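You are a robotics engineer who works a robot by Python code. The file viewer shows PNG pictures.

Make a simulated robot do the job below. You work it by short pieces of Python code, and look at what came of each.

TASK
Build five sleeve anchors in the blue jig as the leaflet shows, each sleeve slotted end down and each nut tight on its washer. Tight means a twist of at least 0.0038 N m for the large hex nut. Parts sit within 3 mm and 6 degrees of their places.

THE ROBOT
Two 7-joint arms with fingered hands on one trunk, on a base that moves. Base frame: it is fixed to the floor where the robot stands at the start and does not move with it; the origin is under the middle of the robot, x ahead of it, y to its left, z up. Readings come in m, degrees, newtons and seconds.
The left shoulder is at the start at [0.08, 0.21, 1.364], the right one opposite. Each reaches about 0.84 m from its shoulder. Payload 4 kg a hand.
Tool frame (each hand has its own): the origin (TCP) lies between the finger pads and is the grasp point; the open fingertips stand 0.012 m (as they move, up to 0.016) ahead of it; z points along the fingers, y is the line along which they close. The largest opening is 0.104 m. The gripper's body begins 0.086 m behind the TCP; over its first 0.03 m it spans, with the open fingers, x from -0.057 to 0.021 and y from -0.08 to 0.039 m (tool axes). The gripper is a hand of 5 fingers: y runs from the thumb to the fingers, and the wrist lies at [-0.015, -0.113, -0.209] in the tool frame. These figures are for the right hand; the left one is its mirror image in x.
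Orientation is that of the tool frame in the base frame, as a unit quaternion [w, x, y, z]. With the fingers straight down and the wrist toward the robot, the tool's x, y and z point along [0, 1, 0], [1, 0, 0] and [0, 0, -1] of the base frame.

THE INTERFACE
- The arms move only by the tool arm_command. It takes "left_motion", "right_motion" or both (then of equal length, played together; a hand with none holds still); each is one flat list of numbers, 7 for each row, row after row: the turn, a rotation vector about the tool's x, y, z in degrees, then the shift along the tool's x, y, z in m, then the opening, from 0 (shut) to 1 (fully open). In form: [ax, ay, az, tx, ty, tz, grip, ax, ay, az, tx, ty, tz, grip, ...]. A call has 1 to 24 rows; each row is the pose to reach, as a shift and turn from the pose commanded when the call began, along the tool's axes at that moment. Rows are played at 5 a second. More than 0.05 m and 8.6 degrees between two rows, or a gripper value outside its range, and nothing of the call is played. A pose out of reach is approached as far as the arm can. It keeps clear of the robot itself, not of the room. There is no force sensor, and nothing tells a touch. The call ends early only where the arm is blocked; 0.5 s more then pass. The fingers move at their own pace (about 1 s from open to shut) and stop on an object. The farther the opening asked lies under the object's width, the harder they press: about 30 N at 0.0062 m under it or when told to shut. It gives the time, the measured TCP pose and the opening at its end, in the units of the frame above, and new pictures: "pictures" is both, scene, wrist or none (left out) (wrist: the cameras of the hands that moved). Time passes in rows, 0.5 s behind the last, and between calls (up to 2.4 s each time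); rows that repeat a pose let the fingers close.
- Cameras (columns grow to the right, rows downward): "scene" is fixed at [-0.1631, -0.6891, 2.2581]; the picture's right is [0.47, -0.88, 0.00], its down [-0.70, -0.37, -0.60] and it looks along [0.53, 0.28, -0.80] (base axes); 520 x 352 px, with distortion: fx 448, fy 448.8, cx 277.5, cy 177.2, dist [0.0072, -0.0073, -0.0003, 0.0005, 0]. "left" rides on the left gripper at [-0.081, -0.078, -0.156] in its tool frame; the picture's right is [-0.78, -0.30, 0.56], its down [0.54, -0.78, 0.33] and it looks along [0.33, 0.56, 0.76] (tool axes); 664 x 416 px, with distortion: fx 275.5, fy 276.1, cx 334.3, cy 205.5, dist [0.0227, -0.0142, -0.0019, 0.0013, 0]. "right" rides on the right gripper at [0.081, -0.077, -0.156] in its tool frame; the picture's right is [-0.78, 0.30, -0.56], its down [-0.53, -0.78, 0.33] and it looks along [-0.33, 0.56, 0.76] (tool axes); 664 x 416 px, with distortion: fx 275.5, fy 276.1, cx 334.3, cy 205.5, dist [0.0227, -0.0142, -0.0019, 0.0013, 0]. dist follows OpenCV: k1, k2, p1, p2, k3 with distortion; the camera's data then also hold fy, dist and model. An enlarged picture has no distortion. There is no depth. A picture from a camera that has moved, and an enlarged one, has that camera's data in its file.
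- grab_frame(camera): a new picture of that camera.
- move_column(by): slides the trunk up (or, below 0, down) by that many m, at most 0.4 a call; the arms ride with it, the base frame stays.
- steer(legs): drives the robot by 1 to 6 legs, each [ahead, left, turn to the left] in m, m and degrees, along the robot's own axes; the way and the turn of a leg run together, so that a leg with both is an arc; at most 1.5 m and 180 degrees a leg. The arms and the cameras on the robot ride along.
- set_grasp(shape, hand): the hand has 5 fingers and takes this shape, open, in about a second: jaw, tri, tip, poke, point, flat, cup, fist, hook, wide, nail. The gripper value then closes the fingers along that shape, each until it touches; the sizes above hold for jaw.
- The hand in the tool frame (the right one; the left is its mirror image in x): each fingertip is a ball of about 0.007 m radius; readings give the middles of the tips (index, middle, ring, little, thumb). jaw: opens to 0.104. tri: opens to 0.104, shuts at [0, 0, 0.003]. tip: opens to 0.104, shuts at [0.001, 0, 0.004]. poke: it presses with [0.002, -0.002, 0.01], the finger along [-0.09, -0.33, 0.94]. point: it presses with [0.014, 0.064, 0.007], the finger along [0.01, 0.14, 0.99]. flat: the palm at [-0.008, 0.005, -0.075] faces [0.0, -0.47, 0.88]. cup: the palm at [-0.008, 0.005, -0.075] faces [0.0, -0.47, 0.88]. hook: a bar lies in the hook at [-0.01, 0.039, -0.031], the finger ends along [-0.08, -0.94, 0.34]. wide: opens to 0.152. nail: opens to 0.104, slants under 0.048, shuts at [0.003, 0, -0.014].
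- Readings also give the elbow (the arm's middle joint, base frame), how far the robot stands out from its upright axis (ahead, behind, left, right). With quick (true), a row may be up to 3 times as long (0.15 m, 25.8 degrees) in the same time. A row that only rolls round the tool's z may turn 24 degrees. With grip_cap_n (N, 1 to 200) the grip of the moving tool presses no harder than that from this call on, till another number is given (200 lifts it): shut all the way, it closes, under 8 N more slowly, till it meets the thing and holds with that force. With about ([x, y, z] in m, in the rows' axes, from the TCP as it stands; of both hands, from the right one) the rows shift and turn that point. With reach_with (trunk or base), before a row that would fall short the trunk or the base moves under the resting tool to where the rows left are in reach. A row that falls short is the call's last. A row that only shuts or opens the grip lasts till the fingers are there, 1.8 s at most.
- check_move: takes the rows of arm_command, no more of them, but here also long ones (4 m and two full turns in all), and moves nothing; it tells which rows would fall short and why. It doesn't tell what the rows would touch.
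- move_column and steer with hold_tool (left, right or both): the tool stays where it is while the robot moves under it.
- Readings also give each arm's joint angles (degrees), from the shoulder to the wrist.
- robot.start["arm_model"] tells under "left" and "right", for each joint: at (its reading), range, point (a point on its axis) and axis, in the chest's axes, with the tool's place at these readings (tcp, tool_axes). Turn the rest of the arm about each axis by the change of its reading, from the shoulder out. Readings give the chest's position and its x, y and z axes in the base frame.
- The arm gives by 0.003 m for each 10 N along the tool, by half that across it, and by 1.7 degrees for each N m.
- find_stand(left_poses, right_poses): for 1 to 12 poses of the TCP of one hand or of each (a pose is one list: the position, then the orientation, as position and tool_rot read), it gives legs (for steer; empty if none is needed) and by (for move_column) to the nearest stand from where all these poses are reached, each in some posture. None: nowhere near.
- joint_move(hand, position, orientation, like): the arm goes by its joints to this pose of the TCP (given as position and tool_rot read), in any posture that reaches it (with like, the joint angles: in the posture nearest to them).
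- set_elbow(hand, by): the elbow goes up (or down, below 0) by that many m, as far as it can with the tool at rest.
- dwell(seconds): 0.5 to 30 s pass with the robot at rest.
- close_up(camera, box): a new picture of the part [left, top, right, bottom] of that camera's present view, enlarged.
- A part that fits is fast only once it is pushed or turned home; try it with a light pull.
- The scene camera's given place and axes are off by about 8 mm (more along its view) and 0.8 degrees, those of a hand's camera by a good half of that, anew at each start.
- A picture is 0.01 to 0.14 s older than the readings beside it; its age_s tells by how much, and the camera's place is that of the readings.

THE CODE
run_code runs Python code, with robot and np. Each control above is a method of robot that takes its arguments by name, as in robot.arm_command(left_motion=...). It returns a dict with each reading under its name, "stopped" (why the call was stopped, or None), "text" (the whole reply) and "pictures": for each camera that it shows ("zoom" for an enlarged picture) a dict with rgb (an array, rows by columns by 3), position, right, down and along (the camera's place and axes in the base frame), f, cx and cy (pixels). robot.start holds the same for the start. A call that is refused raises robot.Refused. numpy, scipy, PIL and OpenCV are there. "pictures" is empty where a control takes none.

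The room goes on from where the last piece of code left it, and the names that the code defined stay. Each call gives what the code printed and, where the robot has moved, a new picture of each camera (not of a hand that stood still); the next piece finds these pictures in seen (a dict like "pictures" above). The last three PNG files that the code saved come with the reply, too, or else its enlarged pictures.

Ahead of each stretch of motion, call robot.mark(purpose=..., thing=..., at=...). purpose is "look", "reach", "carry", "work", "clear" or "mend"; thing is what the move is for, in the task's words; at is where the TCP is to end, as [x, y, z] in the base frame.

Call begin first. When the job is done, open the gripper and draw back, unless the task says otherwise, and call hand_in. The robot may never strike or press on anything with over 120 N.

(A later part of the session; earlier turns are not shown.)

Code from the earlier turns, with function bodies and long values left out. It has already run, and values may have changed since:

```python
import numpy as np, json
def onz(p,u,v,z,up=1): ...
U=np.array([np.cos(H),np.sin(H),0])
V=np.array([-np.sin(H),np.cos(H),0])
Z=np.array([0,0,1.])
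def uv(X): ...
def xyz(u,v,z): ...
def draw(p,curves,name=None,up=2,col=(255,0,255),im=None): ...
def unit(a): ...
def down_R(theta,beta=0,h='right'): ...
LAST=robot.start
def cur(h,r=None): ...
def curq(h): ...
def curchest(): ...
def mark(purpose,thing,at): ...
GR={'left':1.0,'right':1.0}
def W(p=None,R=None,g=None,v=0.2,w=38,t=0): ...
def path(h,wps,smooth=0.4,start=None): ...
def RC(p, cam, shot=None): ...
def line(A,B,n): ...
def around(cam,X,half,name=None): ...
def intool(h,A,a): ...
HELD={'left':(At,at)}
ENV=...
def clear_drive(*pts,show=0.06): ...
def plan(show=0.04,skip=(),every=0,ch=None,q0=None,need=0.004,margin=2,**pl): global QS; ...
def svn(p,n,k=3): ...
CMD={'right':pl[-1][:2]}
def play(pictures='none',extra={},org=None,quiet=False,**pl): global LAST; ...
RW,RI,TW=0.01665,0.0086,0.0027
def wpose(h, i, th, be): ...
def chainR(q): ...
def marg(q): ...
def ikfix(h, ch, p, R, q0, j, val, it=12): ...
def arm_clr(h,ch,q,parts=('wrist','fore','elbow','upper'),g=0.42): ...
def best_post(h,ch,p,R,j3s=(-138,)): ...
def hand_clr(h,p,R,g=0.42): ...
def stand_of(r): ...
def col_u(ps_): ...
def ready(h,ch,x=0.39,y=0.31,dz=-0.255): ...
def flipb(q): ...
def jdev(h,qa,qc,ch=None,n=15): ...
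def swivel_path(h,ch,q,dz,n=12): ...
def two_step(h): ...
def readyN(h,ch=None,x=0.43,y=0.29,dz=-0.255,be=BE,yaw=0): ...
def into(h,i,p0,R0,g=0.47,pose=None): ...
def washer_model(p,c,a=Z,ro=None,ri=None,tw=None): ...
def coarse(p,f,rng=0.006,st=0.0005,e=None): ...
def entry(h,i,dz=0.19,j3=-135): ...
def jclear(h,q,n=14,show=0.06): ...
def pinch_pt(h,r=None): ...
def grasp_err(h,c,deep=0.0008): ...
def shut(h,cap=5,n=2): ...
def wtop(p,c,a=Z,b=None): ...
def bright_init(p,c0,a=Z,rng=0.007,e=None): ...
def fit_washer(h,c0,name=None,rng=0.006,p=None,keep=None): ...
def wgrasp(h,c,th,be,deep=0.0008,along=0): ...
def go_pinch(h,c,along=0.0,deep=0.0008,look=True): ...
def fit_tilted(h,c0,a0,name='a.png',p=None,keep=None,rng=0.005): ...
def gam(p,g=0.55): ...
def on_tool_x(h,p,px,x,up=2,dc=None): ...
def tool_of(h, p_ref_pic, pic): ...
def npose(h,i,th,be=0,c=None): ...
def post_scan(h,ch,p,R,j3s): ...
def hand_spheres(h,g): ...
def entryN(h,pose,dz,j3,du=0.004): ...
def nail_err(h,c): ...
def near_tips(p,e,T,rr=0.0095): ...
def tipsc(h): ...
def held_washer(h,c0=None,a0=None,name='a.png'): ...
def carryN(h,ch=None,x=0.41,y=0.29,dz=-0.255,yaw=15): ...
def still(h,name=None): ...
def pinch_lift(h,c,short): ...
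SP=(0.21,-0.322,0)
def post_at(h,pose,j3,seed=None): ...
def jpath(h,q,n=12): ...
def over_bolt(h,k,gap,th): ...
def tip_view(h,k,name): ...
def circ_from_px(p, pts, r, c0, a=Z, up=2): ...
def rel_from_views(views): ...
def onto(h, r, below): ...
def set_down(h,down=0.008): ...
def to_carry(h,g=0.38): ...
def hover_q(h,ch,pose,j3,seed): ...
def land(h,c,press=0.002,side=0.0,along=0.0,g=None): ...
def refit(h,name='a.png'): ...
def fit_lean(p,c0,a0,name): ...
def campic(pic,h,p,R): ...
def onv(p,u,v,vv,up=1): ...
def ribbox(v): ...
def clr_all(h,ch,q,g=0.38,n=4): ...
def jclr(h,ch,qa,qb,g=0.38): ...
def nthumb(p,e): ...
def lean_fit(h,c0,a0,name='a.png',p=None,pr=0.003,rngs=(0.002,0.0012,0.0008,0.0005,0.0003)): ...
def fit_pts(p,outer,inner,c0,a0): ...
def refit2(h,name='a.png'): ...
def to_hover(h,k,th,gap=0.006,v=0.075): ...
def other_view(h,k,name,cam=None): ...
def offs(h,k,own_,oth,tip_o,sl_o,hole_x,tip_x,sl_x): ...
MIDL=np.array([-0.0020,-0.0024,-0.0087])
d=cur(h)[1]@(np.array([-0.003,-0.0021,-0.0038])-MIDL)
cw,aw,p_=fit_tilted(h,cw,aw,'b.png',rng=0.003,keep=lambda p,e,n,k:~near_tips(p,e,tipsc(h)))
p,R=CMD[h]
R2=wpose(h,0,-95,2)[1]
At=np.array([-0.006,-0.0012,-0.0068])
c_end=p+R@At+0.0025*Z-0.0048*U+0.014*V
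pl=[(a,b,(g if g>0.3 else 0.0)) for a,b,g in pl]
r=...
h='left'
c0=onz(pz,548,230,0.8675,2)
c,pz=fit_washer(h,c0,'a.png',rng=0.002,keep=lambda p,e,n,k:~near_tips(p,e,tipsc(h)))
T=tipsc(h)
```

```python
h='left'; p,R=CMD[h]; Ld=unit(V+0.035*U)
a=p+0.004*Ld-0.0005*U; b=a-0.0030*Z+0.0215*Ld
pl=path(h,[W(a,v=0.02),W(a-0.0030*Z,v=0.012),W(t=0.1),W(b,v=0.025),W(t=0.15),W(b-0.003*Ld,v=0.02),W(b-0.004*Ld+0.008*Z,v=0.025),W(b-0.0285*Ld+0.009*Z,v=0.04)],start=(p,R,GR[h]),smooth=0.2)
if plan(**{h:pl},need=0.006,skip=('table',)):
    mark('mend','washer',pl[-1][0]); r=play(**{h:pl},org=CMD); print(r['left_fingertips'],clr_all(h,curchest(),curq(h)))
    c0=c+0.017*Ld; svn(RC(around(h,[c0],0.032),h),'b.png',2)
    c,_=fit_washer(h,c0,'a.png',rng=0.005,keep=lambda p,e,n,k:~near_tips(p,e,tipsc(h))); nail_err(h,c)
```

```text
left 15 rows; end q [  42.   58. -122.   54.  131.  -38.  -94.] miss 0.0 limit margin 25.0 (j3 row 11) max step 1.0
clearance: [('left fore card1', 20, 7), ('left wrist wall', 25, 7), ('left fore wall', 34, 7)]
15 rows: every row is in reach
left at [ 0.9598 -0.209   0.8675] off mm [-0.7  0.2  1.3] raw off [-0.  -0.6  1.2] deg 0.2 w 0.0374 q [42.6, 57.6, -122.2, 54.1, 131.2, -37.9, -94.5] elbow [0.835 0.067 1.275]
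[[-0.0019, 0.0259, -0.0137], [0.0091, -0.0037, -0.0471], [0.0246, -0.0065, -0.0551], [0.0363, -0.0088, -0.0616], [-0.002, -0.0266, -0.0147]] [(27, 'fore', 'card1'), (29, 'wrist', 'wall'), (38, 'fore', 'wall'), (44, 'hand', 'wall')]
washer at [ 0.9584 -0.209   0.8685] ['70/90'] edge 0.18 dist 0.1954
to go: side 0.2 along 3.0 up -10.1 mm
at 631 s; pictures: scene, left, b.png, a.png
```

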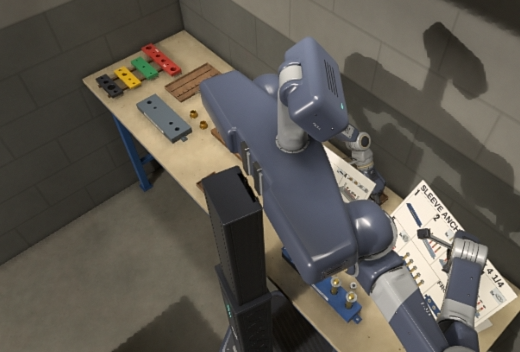

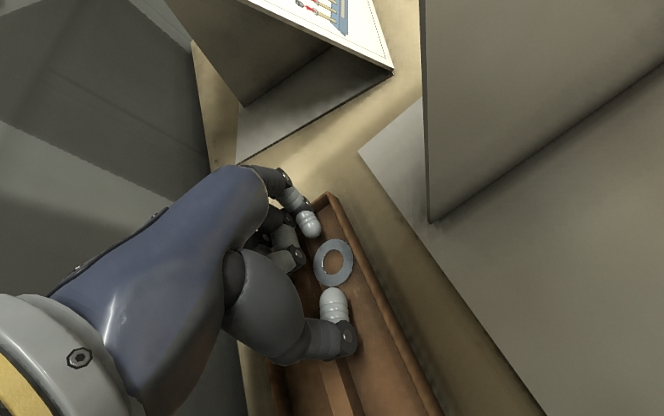

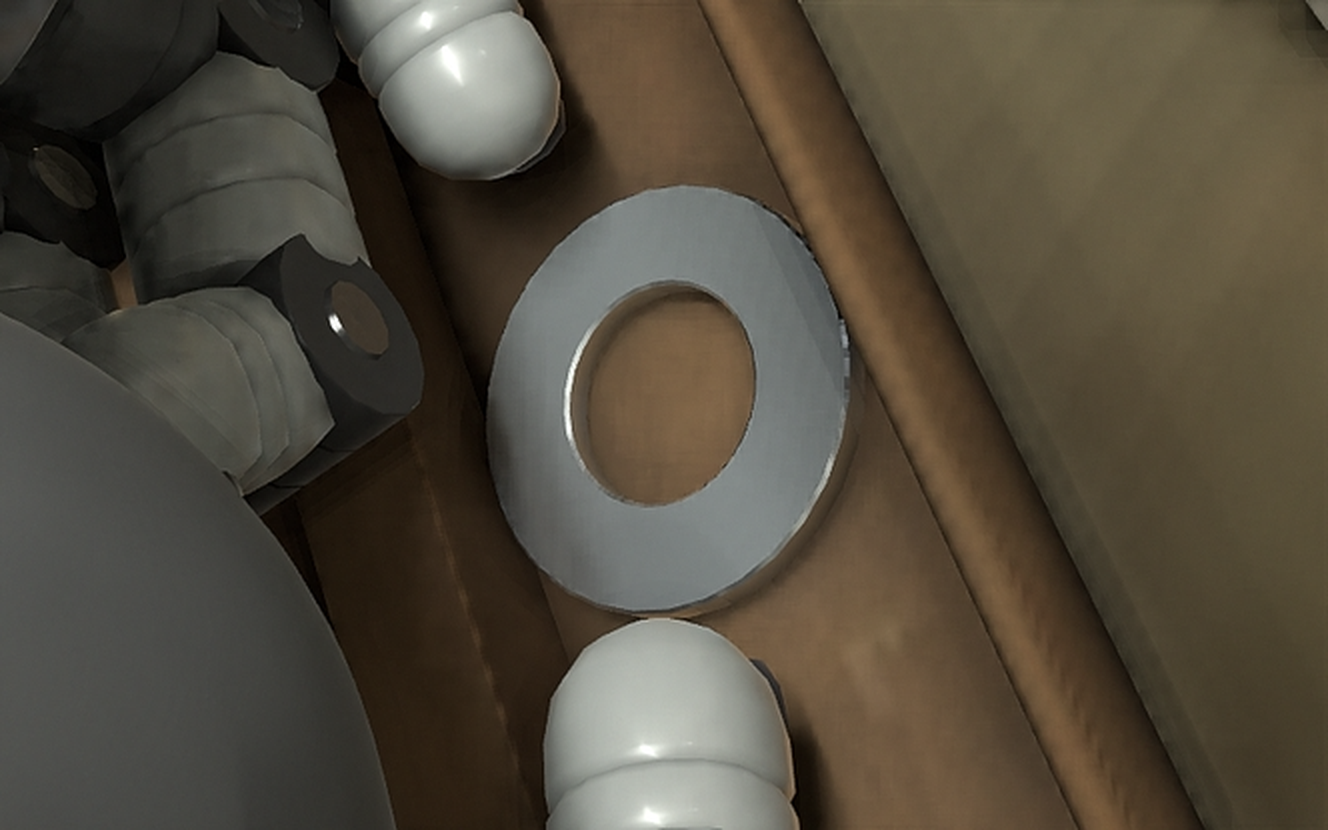

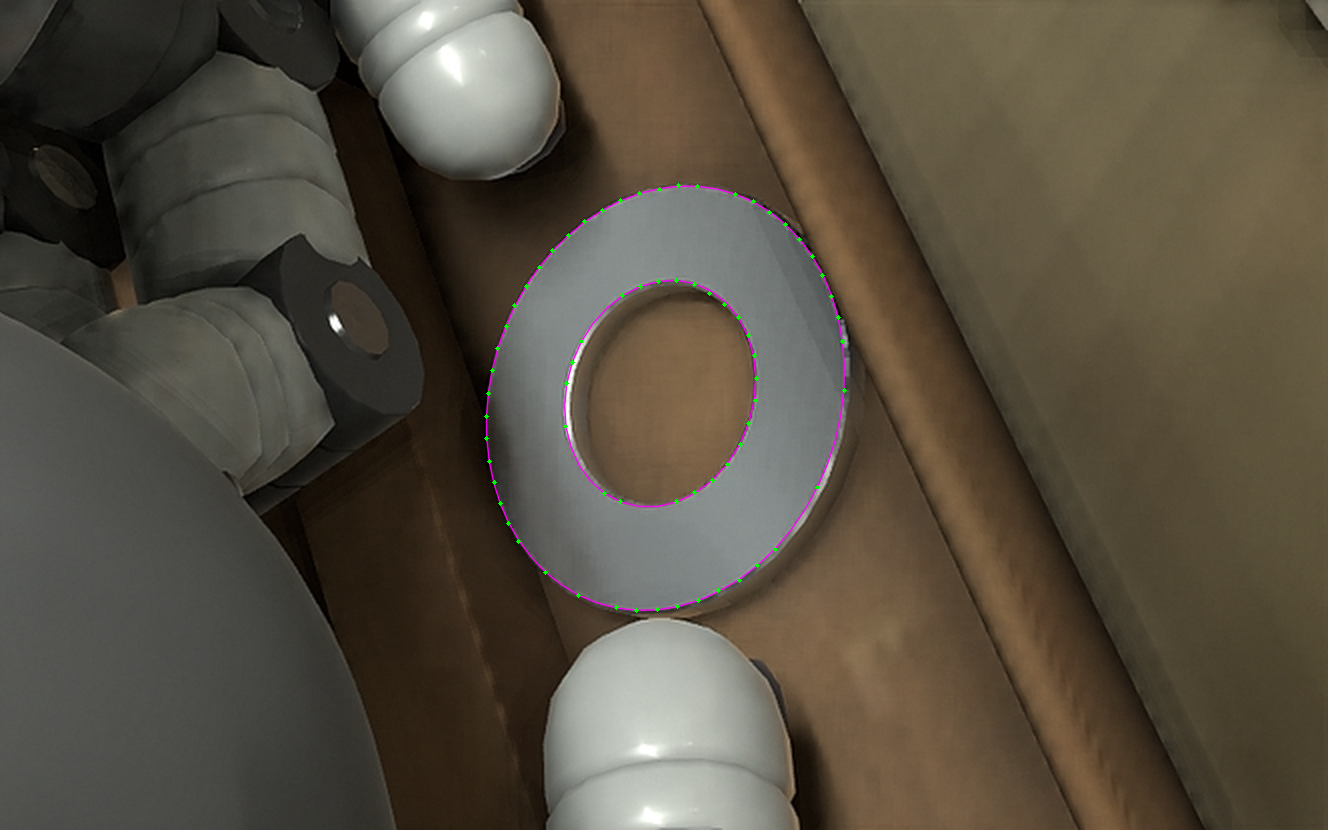

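```python
h='left'; mark('reach','washer',c); c2,short=land(h,c,along=-0.0010,side=-0.0006); T=tipsc(h)
for j in (0,4): print(j,'from w4',(uv(T[j]-c2)*1000).round(1))
print(clr_all(h,curchest(),curq(h)))
```

```text
to go: side 0.2 along 3.0 up -10.1 mm
left at [ 0.9601 -0.2112  0.8616] off mm [ 0.2 -0.1  7.5] raw off [ 1.  -0.1  6.7] deg 1.6 w 0.038 q [42.5, 55.3, -119.9, 51.2, 131.6, -39.7, -97.7] elbow [0.829 0.063 1.262]
[[-0.0023, 0.0245, -0.0154], [0.0091, -0.0037, -0.0471], [0.0246, -0.0065, -0.0551], [0.0363, -0.0088, -0.0616], [-0.002, -0.0266, -0.0147]]
washer at [ 0.9587 -0.2099  0.8678] ['68/90'] edge -0.06 dist 0.1906
to go: side 0.1 along 1.9 up -4.8 mm
short by 6.8 mm
0 from w4 [ -2.6 -22.7  11.6]
4 from w4 [ 2.1 28.2  9.5]
[(18, 'fore', 'card1'), (29, 'wrist', 'wall'), (38, 'fore', 'wall'), (44, 'hand', 'wall')]
at 633 s; pictures: scene, left, a.png
```

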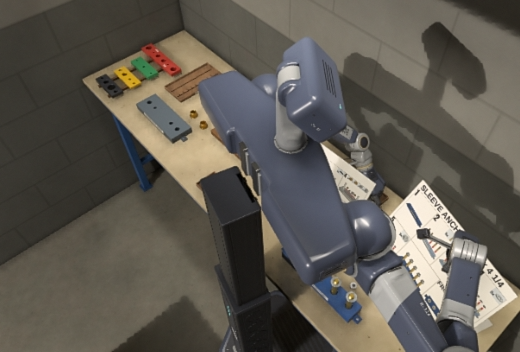

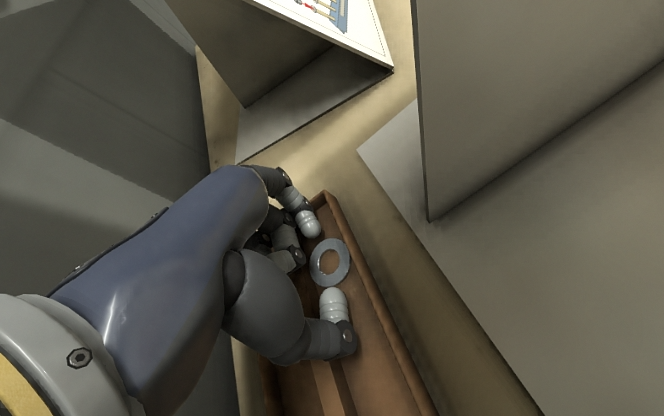

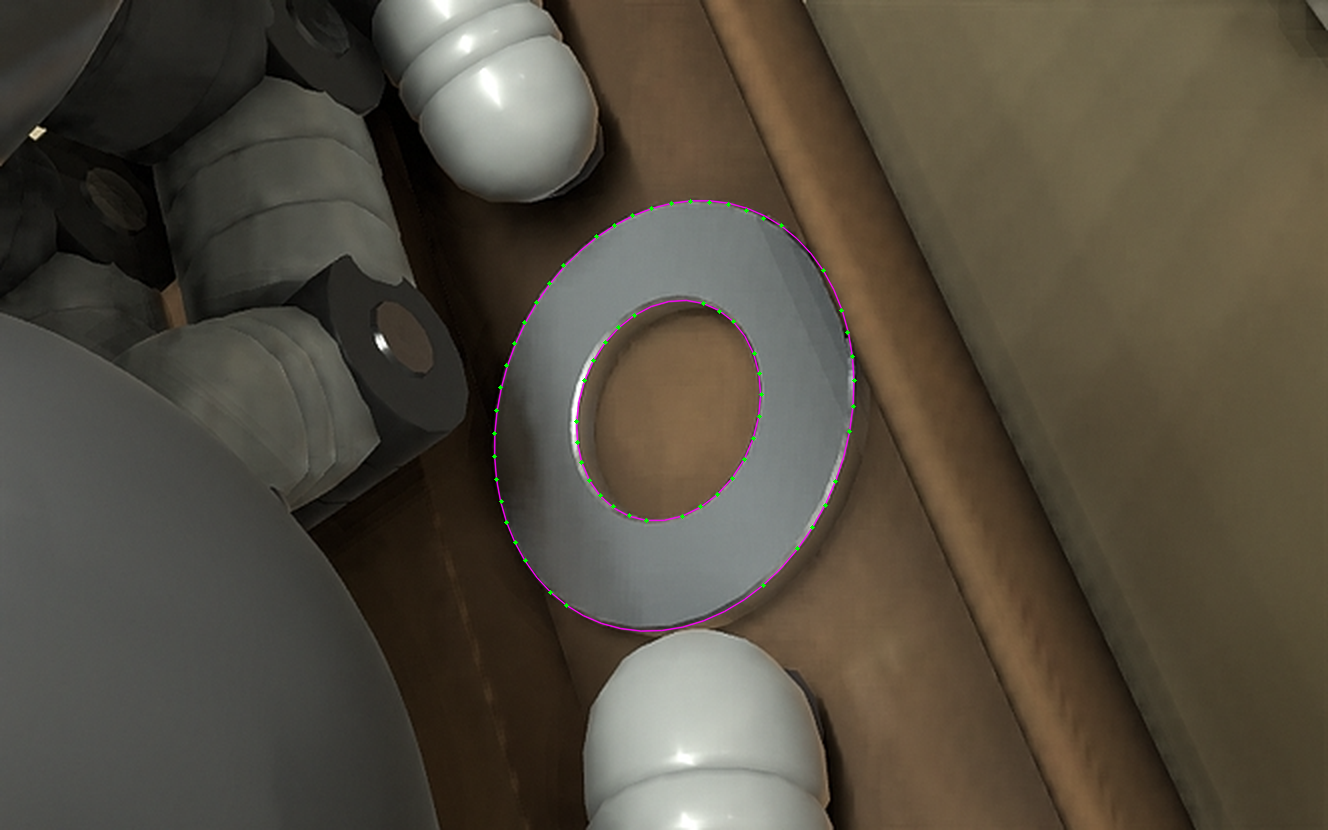

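```python
h='left'; p,R=CMD[h]
a=p+0.0235*Ld+0.0022*Z; b=a+0.0265*Ld
pl=path(h,[W(p+0.012*Z,v=0.03),W(a+0.008*Z,v=0.04),W(a,v=0.018),W(t=0.1),W(b,v=0.03),W(t=0.15),W(b-0.003*Ld,v=0.02),W(b-0.004*Ld+0.008*Z,v=0.025),W(b-0.028*Ld+0.009*Z,v=0.04)],start=(p,R,GR[h]),smooth=0.2)
if plan(**{h:pl},need=0.006,skip=('table',)):
    mark('mend','washer',pl[-1][0]); r=play(**{h:pl},org=CMD); print(r['left_fingertips'],clr_all(h,curchest(),curq(h)))
    c0=c+0.022*Ld; svn(RC(around(h,[c0],0.032),h),'b.png',2)
    c,_=fit_washer(h,c0,'a.png',rng=0.005,keep=lambda p,e,n,k:~near_tips(p,e,tipsc(h))); nail_err(h,c)
```

```text
left 20 rows; end q [  45.   57. -122.   53.  131.  -40.  -97.] miss 0.0 limit margin 25.0 (j3 row 16) max step 2.0
clearance: [('left fore card1', 17, 13), ('left wrist wall', 24, 13), ('left fore wall', 34, 13)]
20 rows: every row is in reach
left at [ 0.961  -0.1883  0.8658] off mm [0.4 0.9 0.5] raw off [-0.   0.7 -0.6] deg 0.2 w 0.0373 q [45.6, 57.8, -122.9, 54.1, 131.8, -39.3, -97.1] elbow [0.827 0.076 1.278]
[[-0.0019, 0.0257, -0.0141], [0.0091, -0.0037, -0.0471], [0.0246, -0.0065, -0.0551], [0.0363, -0.0088, -0.0616], [-0.002, -0.0266, -0.0147]] [(25, 'fore', 'card1'), (28, 'wrist', 'wall'), (37, 'fore', 'wall'), (43, 'hand', 'wall')]
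washer at [ 0.9601 -0.1891  0.8681] ['74/90'] edge -0.05 dist 0.1948
to go: side 0.6 along 3.8 up -8.8 mm
at 637 s; pictures: scene, left, b.png, a.png
```

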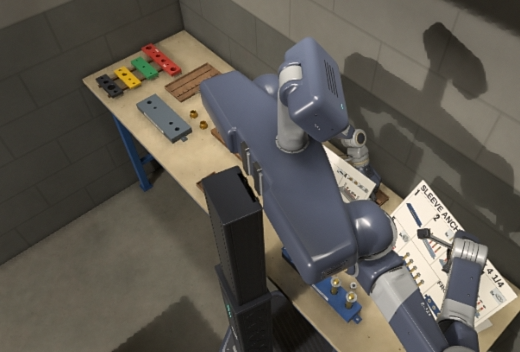

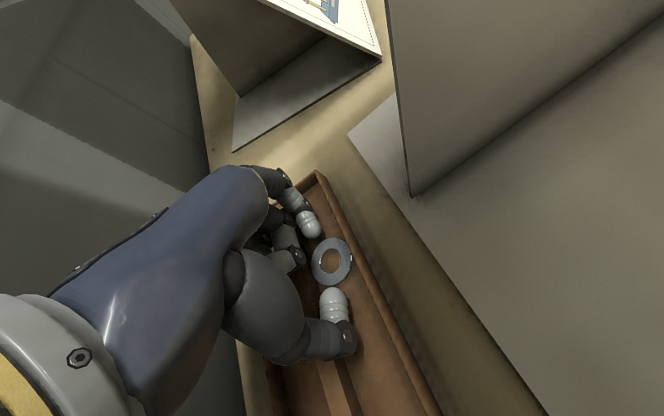

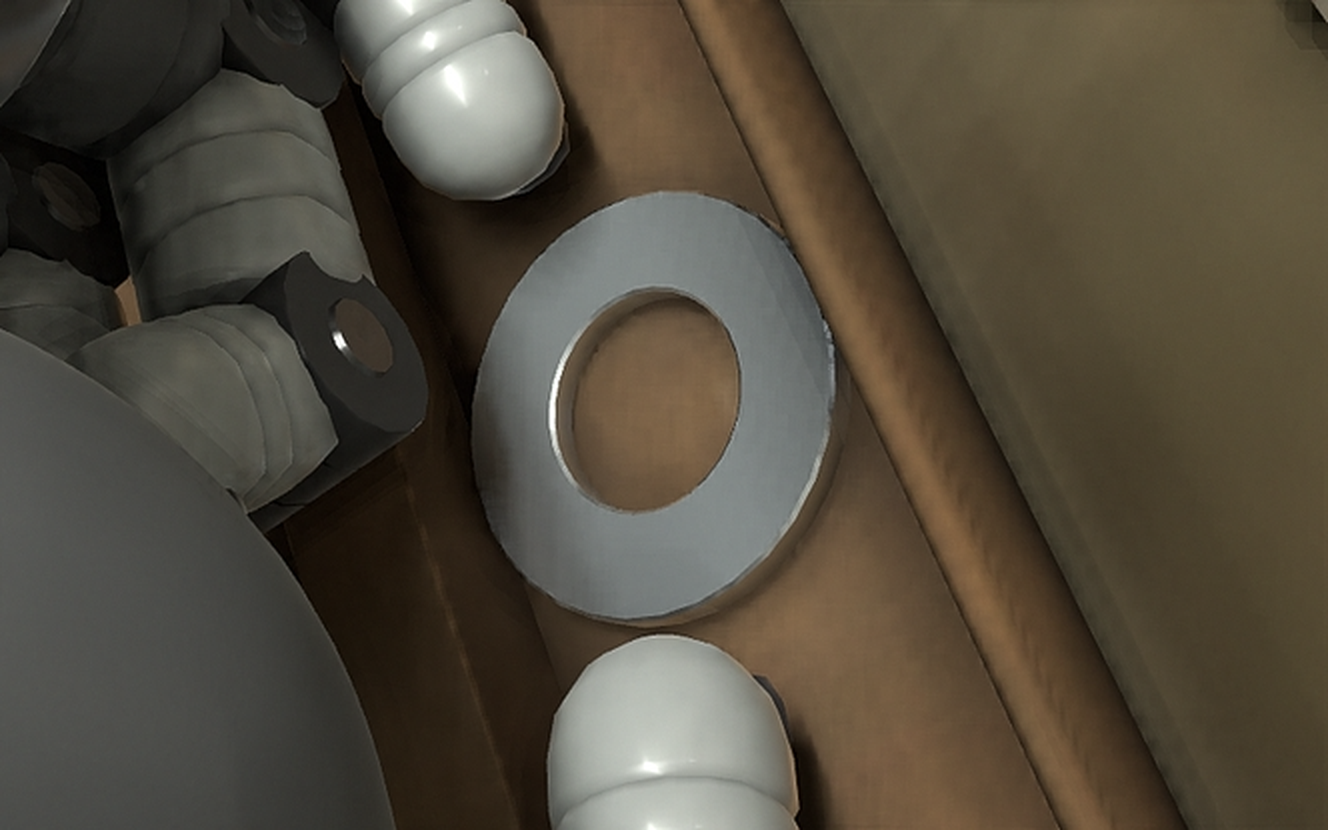

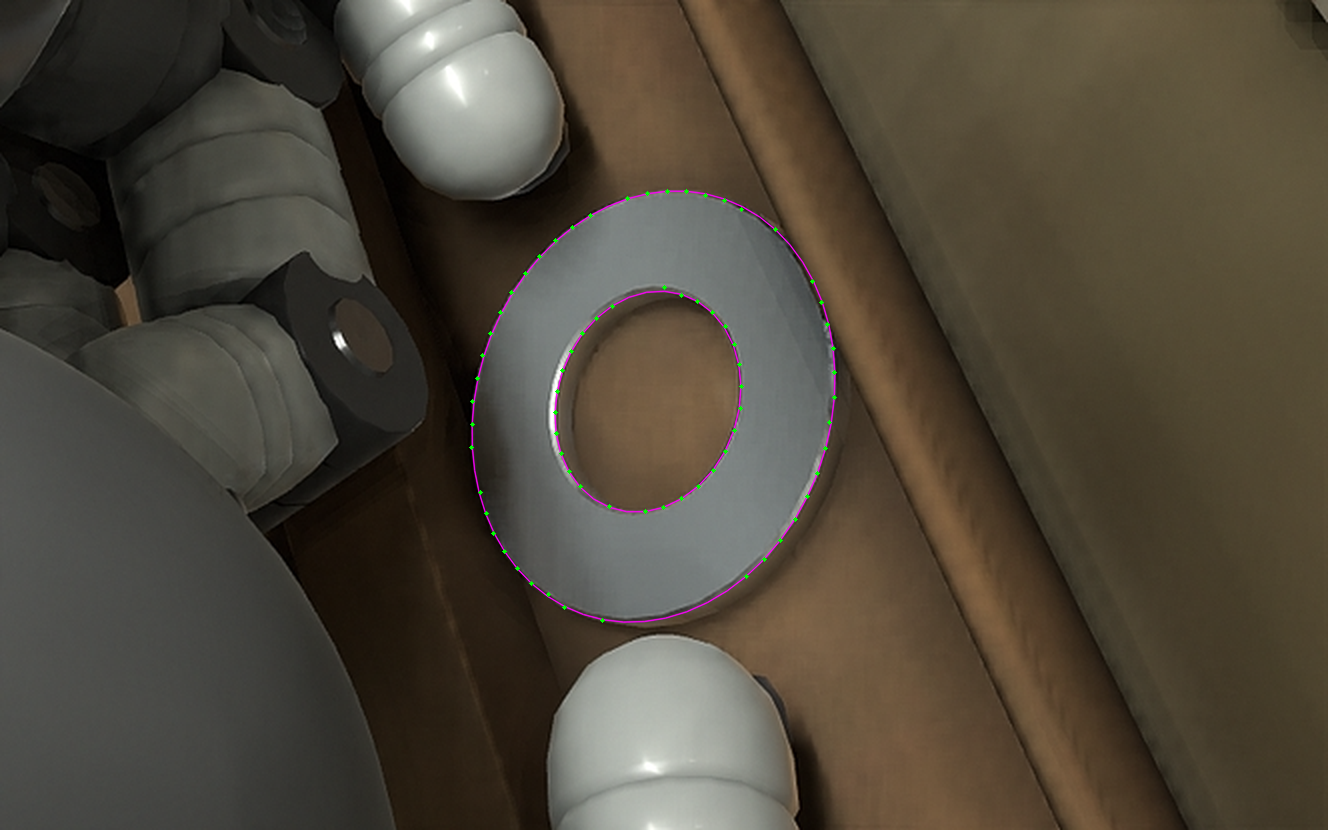

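```python
h='left'; mark('reach','washer',c); c2,short=land(h,c,along=-0.0005,side=-0.0006); T=tipsc(h)
for j in (0,4): print(j,'from w4',(uv(T[j]-c2)*1000).round(1))
print(clr_all(h,curchest(),curq(h)))
```

```text
to go: side 0.6 along 3.8 up -8.8 mm
left at [ 0.9596 -0.1922  0.8578] off mm [-0.8  0.3  3.3] raw off [0.1 0.6 2.1] deg 0.2 w 0.0374 q [44.4, 56.1, -121.7, 51.6, 131.6, -39.8, -98.1] elbow [0.827 0.072 1.269]
[[-0.002, 0.0249, -0.014], [0.0091, -0.0037, -0.0471], [0.0246, -0.0065, -0.0551], [0.0363, -0.0088, -0.0616], [-0.002, -0.0266, -0.0147]]
washer at [ 0.9588 -0.1894  0.8676] ['76/90'] edge -0.06 dist 0.1872
to go: side 0.5 along 0.2 up -1.2 mm
short by 3.2 mm
0 from w4 [ -3. -25.   6.]
4 from w4 [ 1.4 26.3  6.6]
[(20, 'fore', 'card1'), (28, 'wrist', 'wall'), (37, 'fore', 'wall'), (43, 'hand', 'wall')]
at 638 s; pictures: scene, left, a.png
```

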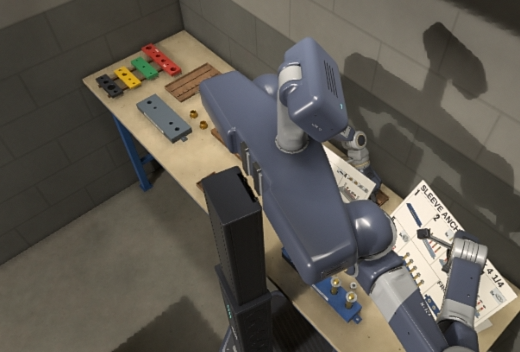

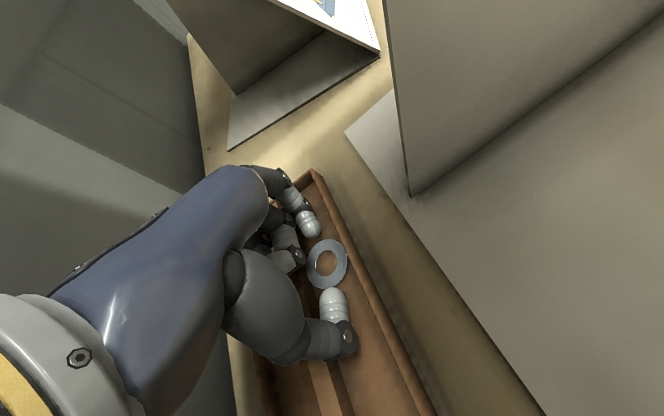

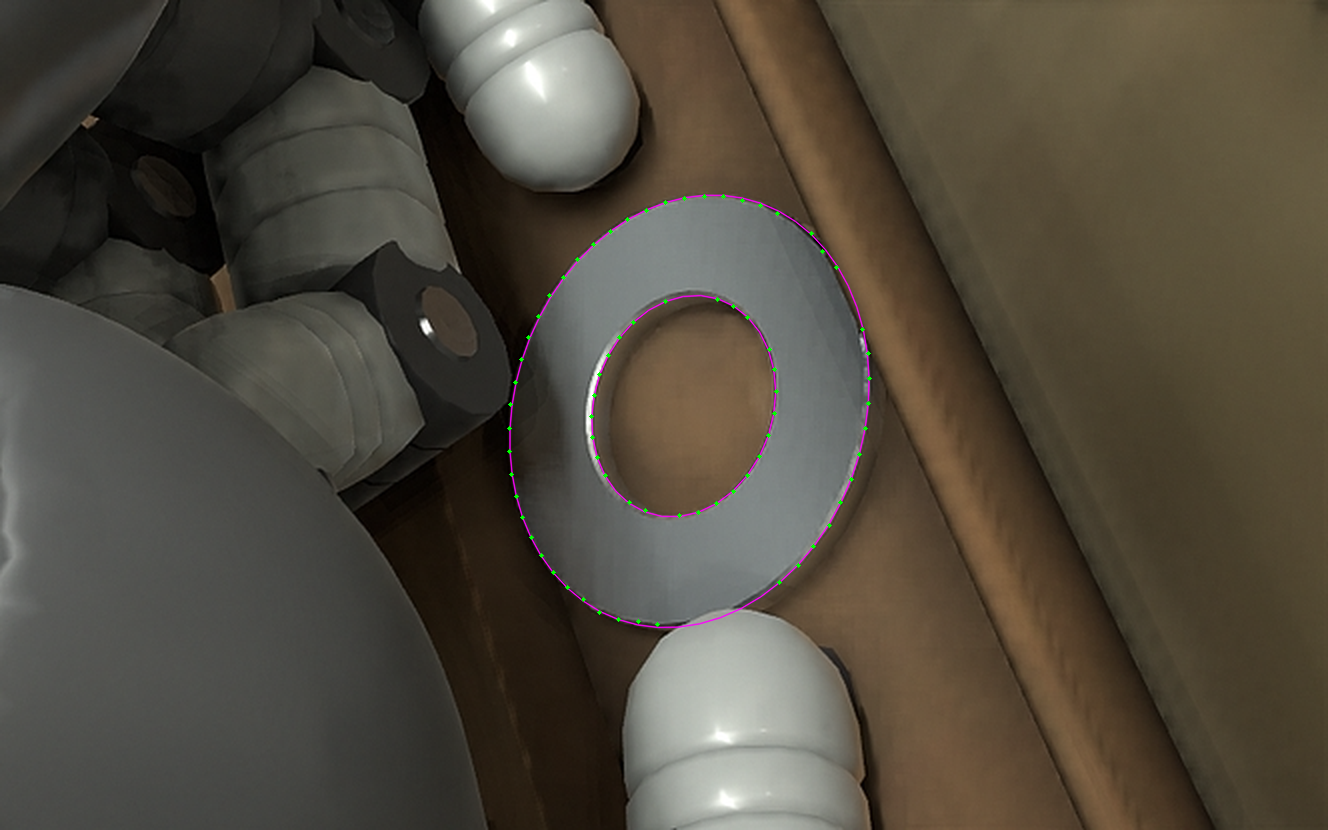

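```python
h='left'; ok=pinch_lift(h,c2,0.002); print(ok)
if LAST['left_grip_width']>0.024:
    p,R=CMD[h]; pl=path(h,[W(p+0.016*Z,v=0.03)],start=(p,R,0.0),smooth=0.3); r=play(**{h:pl},org=CMD); refit2(h,'b.png')
```

```text
left at [ 0.9601 -0.1931  0.8576] off mm [-0.3 -0.7  2.8] raw off [ 1.6 -0.7  1.3] deg 0.36 w 0.0284 q [44.3, 56.1, -121.7, 51.6, 131.7, -39.8, -98.1] elbow [0.828 0.069 1.271]
[[-0.0026, 0.0199, -0.014], [0.0091, -0.0037, -0.0471], [0.0246, -0.0065, -0.0551], [0.0363, -0.0088, -0.0616], [-0.0023, -0.0231, -0.0149]]
left washer ['61/90'] [ 0.9593 -0.1909  0.8664] in tool [-1.3 -2.1 -8.8] tilt u,v [-0.8  0.7] tips: up [8.3, 9.4] r [19.6, 23.4] w 0.0284
left at [ 0.9597 -0.1915  0.86  ] off mm [-0.7  1.   0.2] raw off [ 0.7 -0.   0.2] deg 0.17 w 0.0265 q [44.8, 56.7, -122.0, 52.7, 131.2, -39.5, -97.4] elbow [0.83  0.074 1.271]
left washer ['59/90'] [ 0.9586 -0.1895  0.8684] in tool [-1.5 -1.8 -8.4] tilt u,v [-0.8 -0.4] tips: up [7.8, 9.5] r [20.1, 22.8] w 0.0265
rose 2.0 mm
True
left at [ 0.961  -0.1927  0.8761] off mm [ 0.6 -0.3  0.4] raw off [ 1.  -0.4 -0.9] deg 0.23 w 0.0265 q [46.0, 59.0, -122.7, 56.6, 130.2, -39.0, -94.5] elbow [0.834 0.083 1.283]
left 76 in tool [-1.8 -2.  -8.7] tilt [-3.3  1.1] w 0.0265
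at 642 s; pictures: scene, left, a.png, b.png
```

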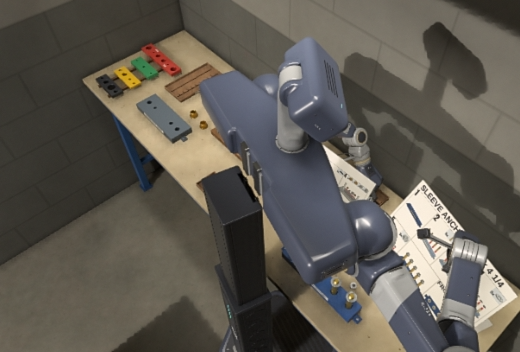

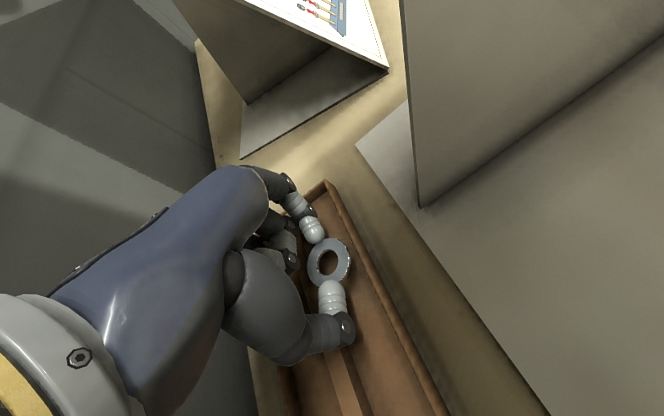

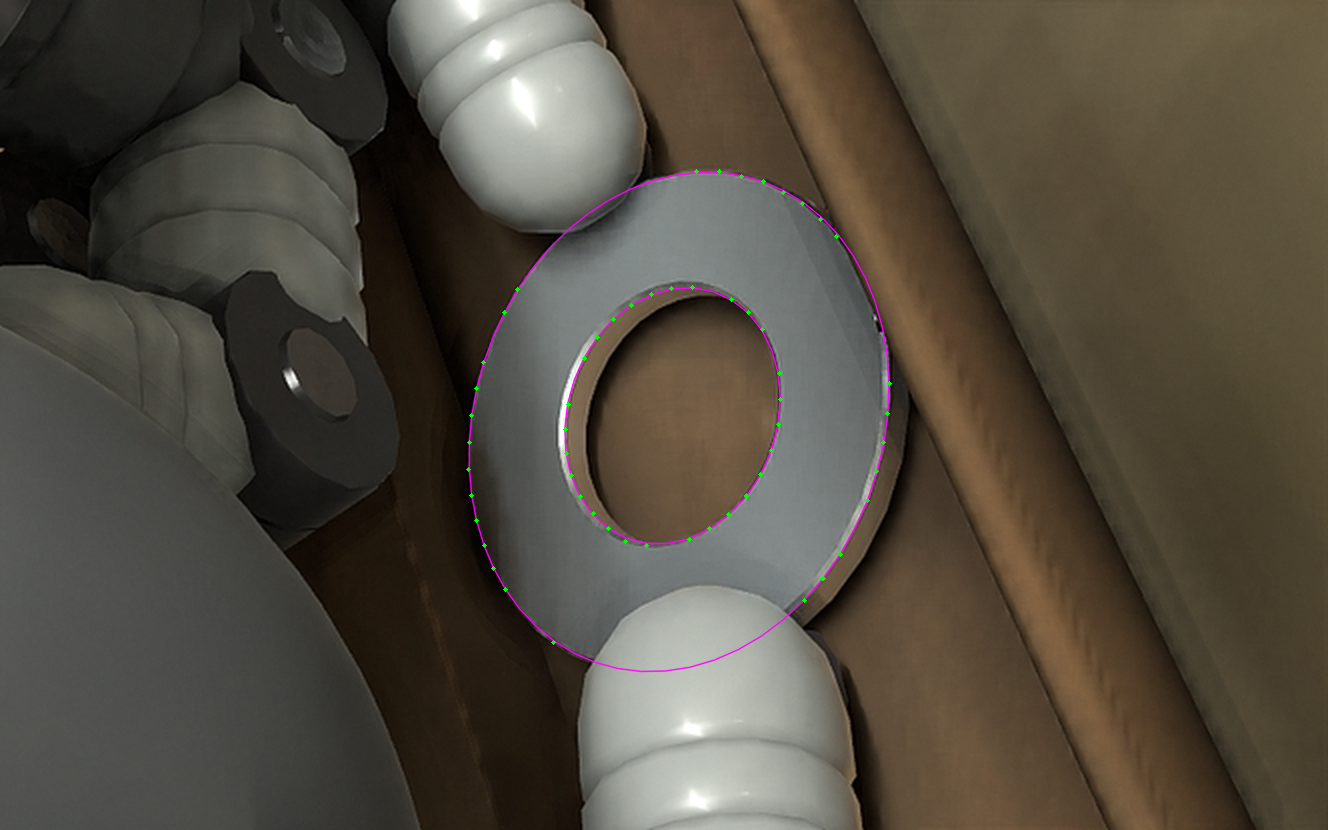

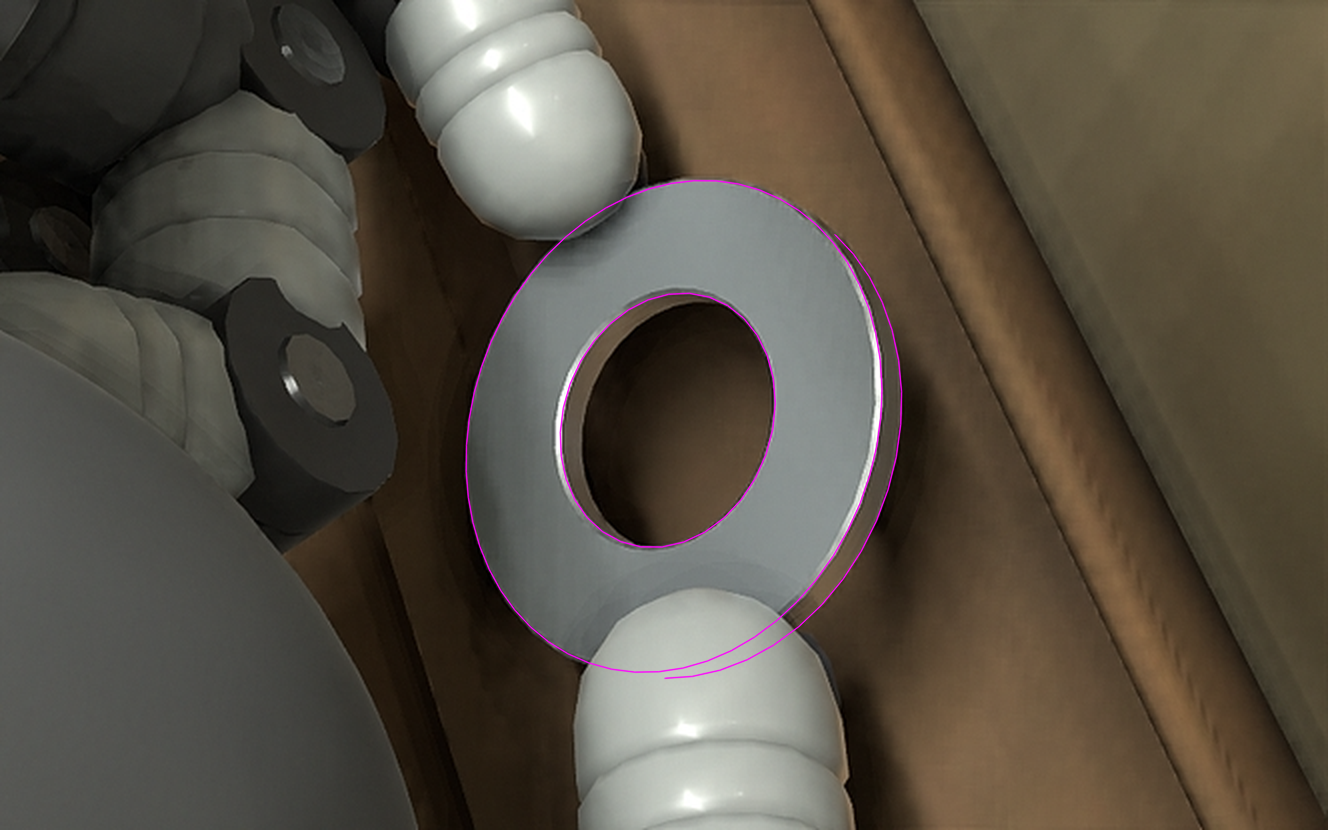

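```python
h='left'; p,R=CMD[h]; v0=uv(p)[1]
wp=[W(xyz(0.982,v0,0.935),down_R(-88),v=0.07,w=10),W(xyz(0.984,v0,1.0),v=0.08),W(xyz(0.973,v0+0.005,1.07),v=0.08),W(xyz(0.935,v0+0.02,1.166),down_R(-82),v=0.08,w=12)]
PL=path(h,wp,start=(p,R,0.0)); print([round(float(uv(x[0])[2]),3) for x in PL])
if plan(**{h:PL},every=3,need=0.008,skip=('table',)):
    mark('carry','washer',PL[-1][0]); r=play(**{h:PL[:6]},org=CMD)
    if r['left_grip_width']>0.024 and not r.get('stopped'):
        r=play(**{h:PL[6:12]},org=CMD); refit(h,'a.png'); print(clr_all(h,curchest(),curq(h)))
        if r['left_grip_width']>0.024 and not r.get('stopped') and plan(**{h:PL[12:]},need=0.008):
            r=play(**{h:PL[12:]},org=CMD); refit(h,'b.png'); print(clear_drive(SP))
```

```text
[0.879, 0.888, 0.901, 0.914, 0.927, 0.941, 0.957, 0.972, 0.988, 1.003, 1.019, 1.034, 1.05, 1.065, 1.08, 1.094, 1.109, 1.123, 1.138, 1.152, 1.162, 1.166]
left 22 rows; end q [  64.  108. -117.  107.  137.  -32.  -56.] miss 0.0 limit margin 16.0 (j2 row 21) max step 3.0
[[  46.   60. -123.   57.  130.  -39.  -93.]
 [  48.   65. -124.   65.  130.  -34.  -86.]
 [  49.   73. -125.   72.  130.  -32.  -79.]
 [  51.   80. -125.   79.  131.  -32.  -74.]
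 [  53.   87. -123.   87.  132.  -33.  -70.]
 [  56.   95. -122.   95.  133.  -33.  -65.]
 [  60.  103. -119.  103.  135.  -32.  -59.]
 [  64.  108. -117.  107.  137.  -32.  -56.]]
clearance: [('left hand card1', 14, 7), ('left wrist wall', 22, 8), ('left hand wall', 29, 8), ('left fore wall', 33, 8), ('left fore card1', 34, 0)]
22 rows: every row is in reach
left at [ 0.9815 -0.1912  0.9413] off mm [-0.2  1.2  0. ] raw off [0.2 0.9 0.2] deg 0.25 w 0.0265 q [49.2, 70.9, -126.1, 70.7, 130.8, -31.3, -81.1] elbow [0.846 0.106 1.338]
left at [ 0.9788 -0.189   1.0353] off mm [0.2 1.  1. ] raw off [0.8 0.5 0.4] deg 0.18 w 0.027 q [52.5, 84.8, -124.3, 84.5, 131.1, -32.7, -71.2] elbow [0.843 0.129 1.416]
left ['39/110'] in tool [-2.3 -1.6 -7.4] tilt [-2.4  0.5] w 0.027
[(28, 'wrist', 'wall'), (36, 'hand', 'wall'), (41, 'fore', 'wall'), (51, 'hand', 'card1')]
left 10 rows; end q [  63.  108. -117.  107.  137.  -32.  -56.] miss 0.0 limit margin 16.0 (j2 row 9) max step 3.0
clearance: [('left wrist wall', 28, 0), ('left hand wall', 36, 0)]
10 rows: every row is in reach
left at [ 0.9353 -0.1715  1.1657] off mm [ 0.3  0.9 -0.3] raw off [ 1.5  1.  -1.3] deg 0.27 w 0.0266 q [72.1, 72.7, -89.1, 107.4, 94.7, -65.0, -36.4] elbow [0.752 0.182 1.34 ]
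left ['48/110'] in tool [-2.4 -1.3 -7.4] tilt [-3.9  2.1] w 0.0266
drive clearance: [('left hand card1', 48)]
0.048265555118760184
at 649 s; pictures: scene, left, a.png, b.png
```

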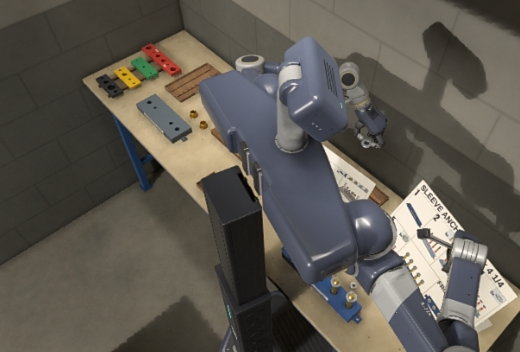

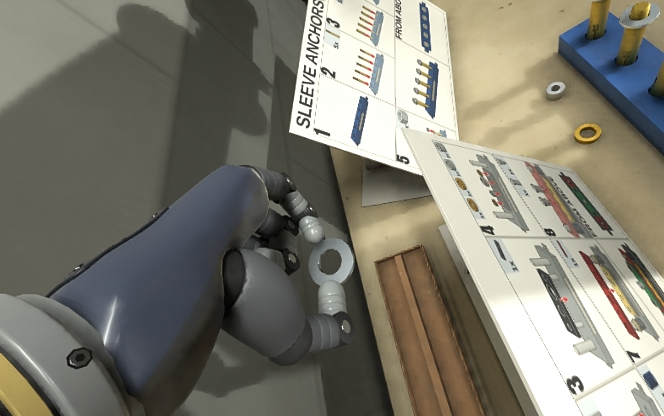

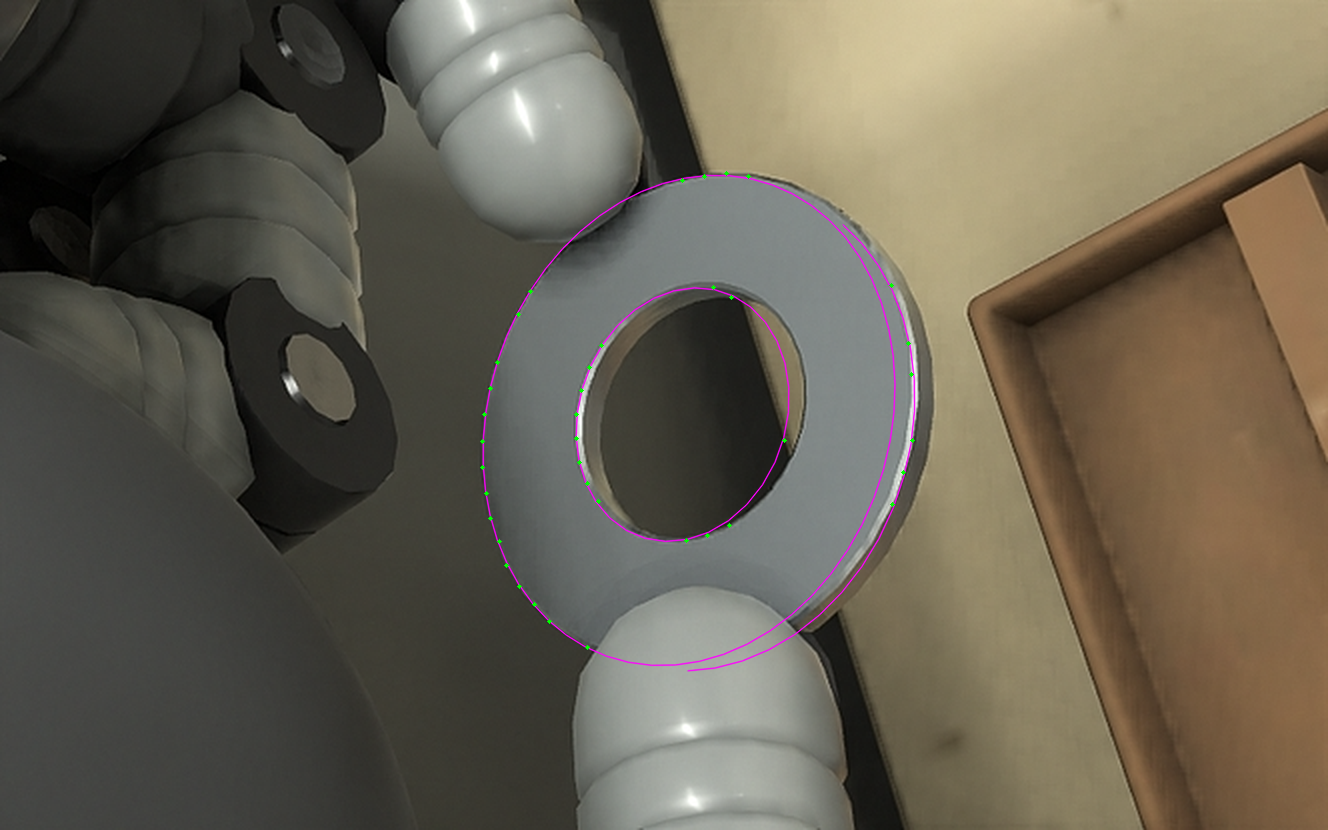

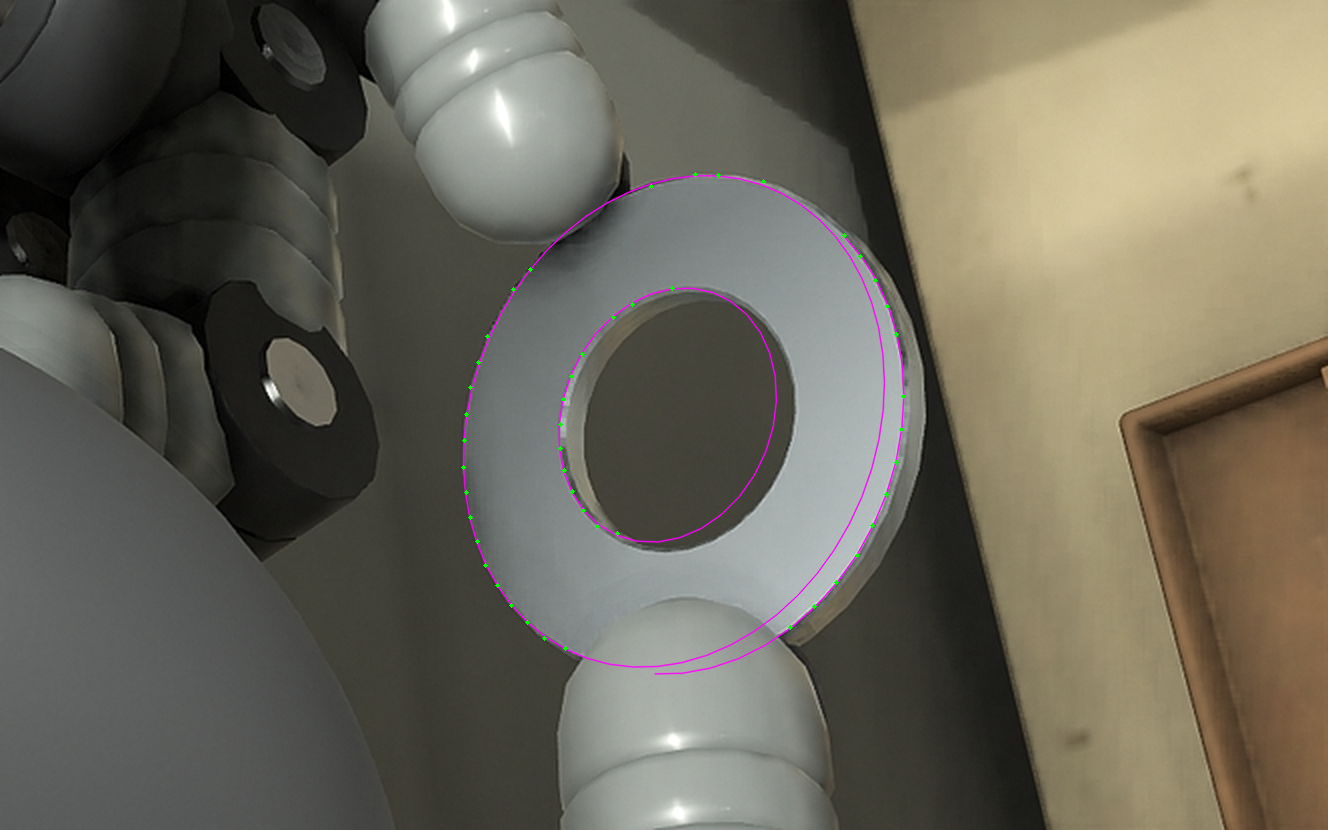

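```python
h='left'; HELD[h]=(np.array([-0.003,-0.002,-0.0085]),unit(np.array([-0.12,0.02,-1.0]))); refit2(h,'a.png')
pl_=RC(robot.grab_frame(camera='left')['pictures']['left'],'left'); c_,R_,hs=ENV['card1']
K=np.array([c_+R_@(hs*[a,b,0]) for a,b in ((1,1),(1,-1),(-1,-1),(-1,1),(1,1))]); draw(pl_,[line(K[i],K[i+1],9) for i in range(4)],'b.png')
# lowest forearm clearance if the elbow dropped at the start of that call
q=post_at(h,(xyz(0.9788,-0.189,1.0353),down_R(-88)),-90,seed=np.radians([52.5,84.8,-124.3,84.5,131.1,-32.7,-71.2])); print(np.degrees(q).round(0),clr_all(h,curchest(),q))
```

```text
left 68 in tool [-4.3 -3.1 -9.5] tilt [-6.5 -0.7] w 0.0266
[ 62.  54. -90.  84.  84. -64. -58.] [(23, 'wrist', 'wall'), (34, 'hand', 'wall'), (38, 'fore', 'wall'), (52, 'hand', 'card1')]
at 649 s; pictures: a.png, b.png
```

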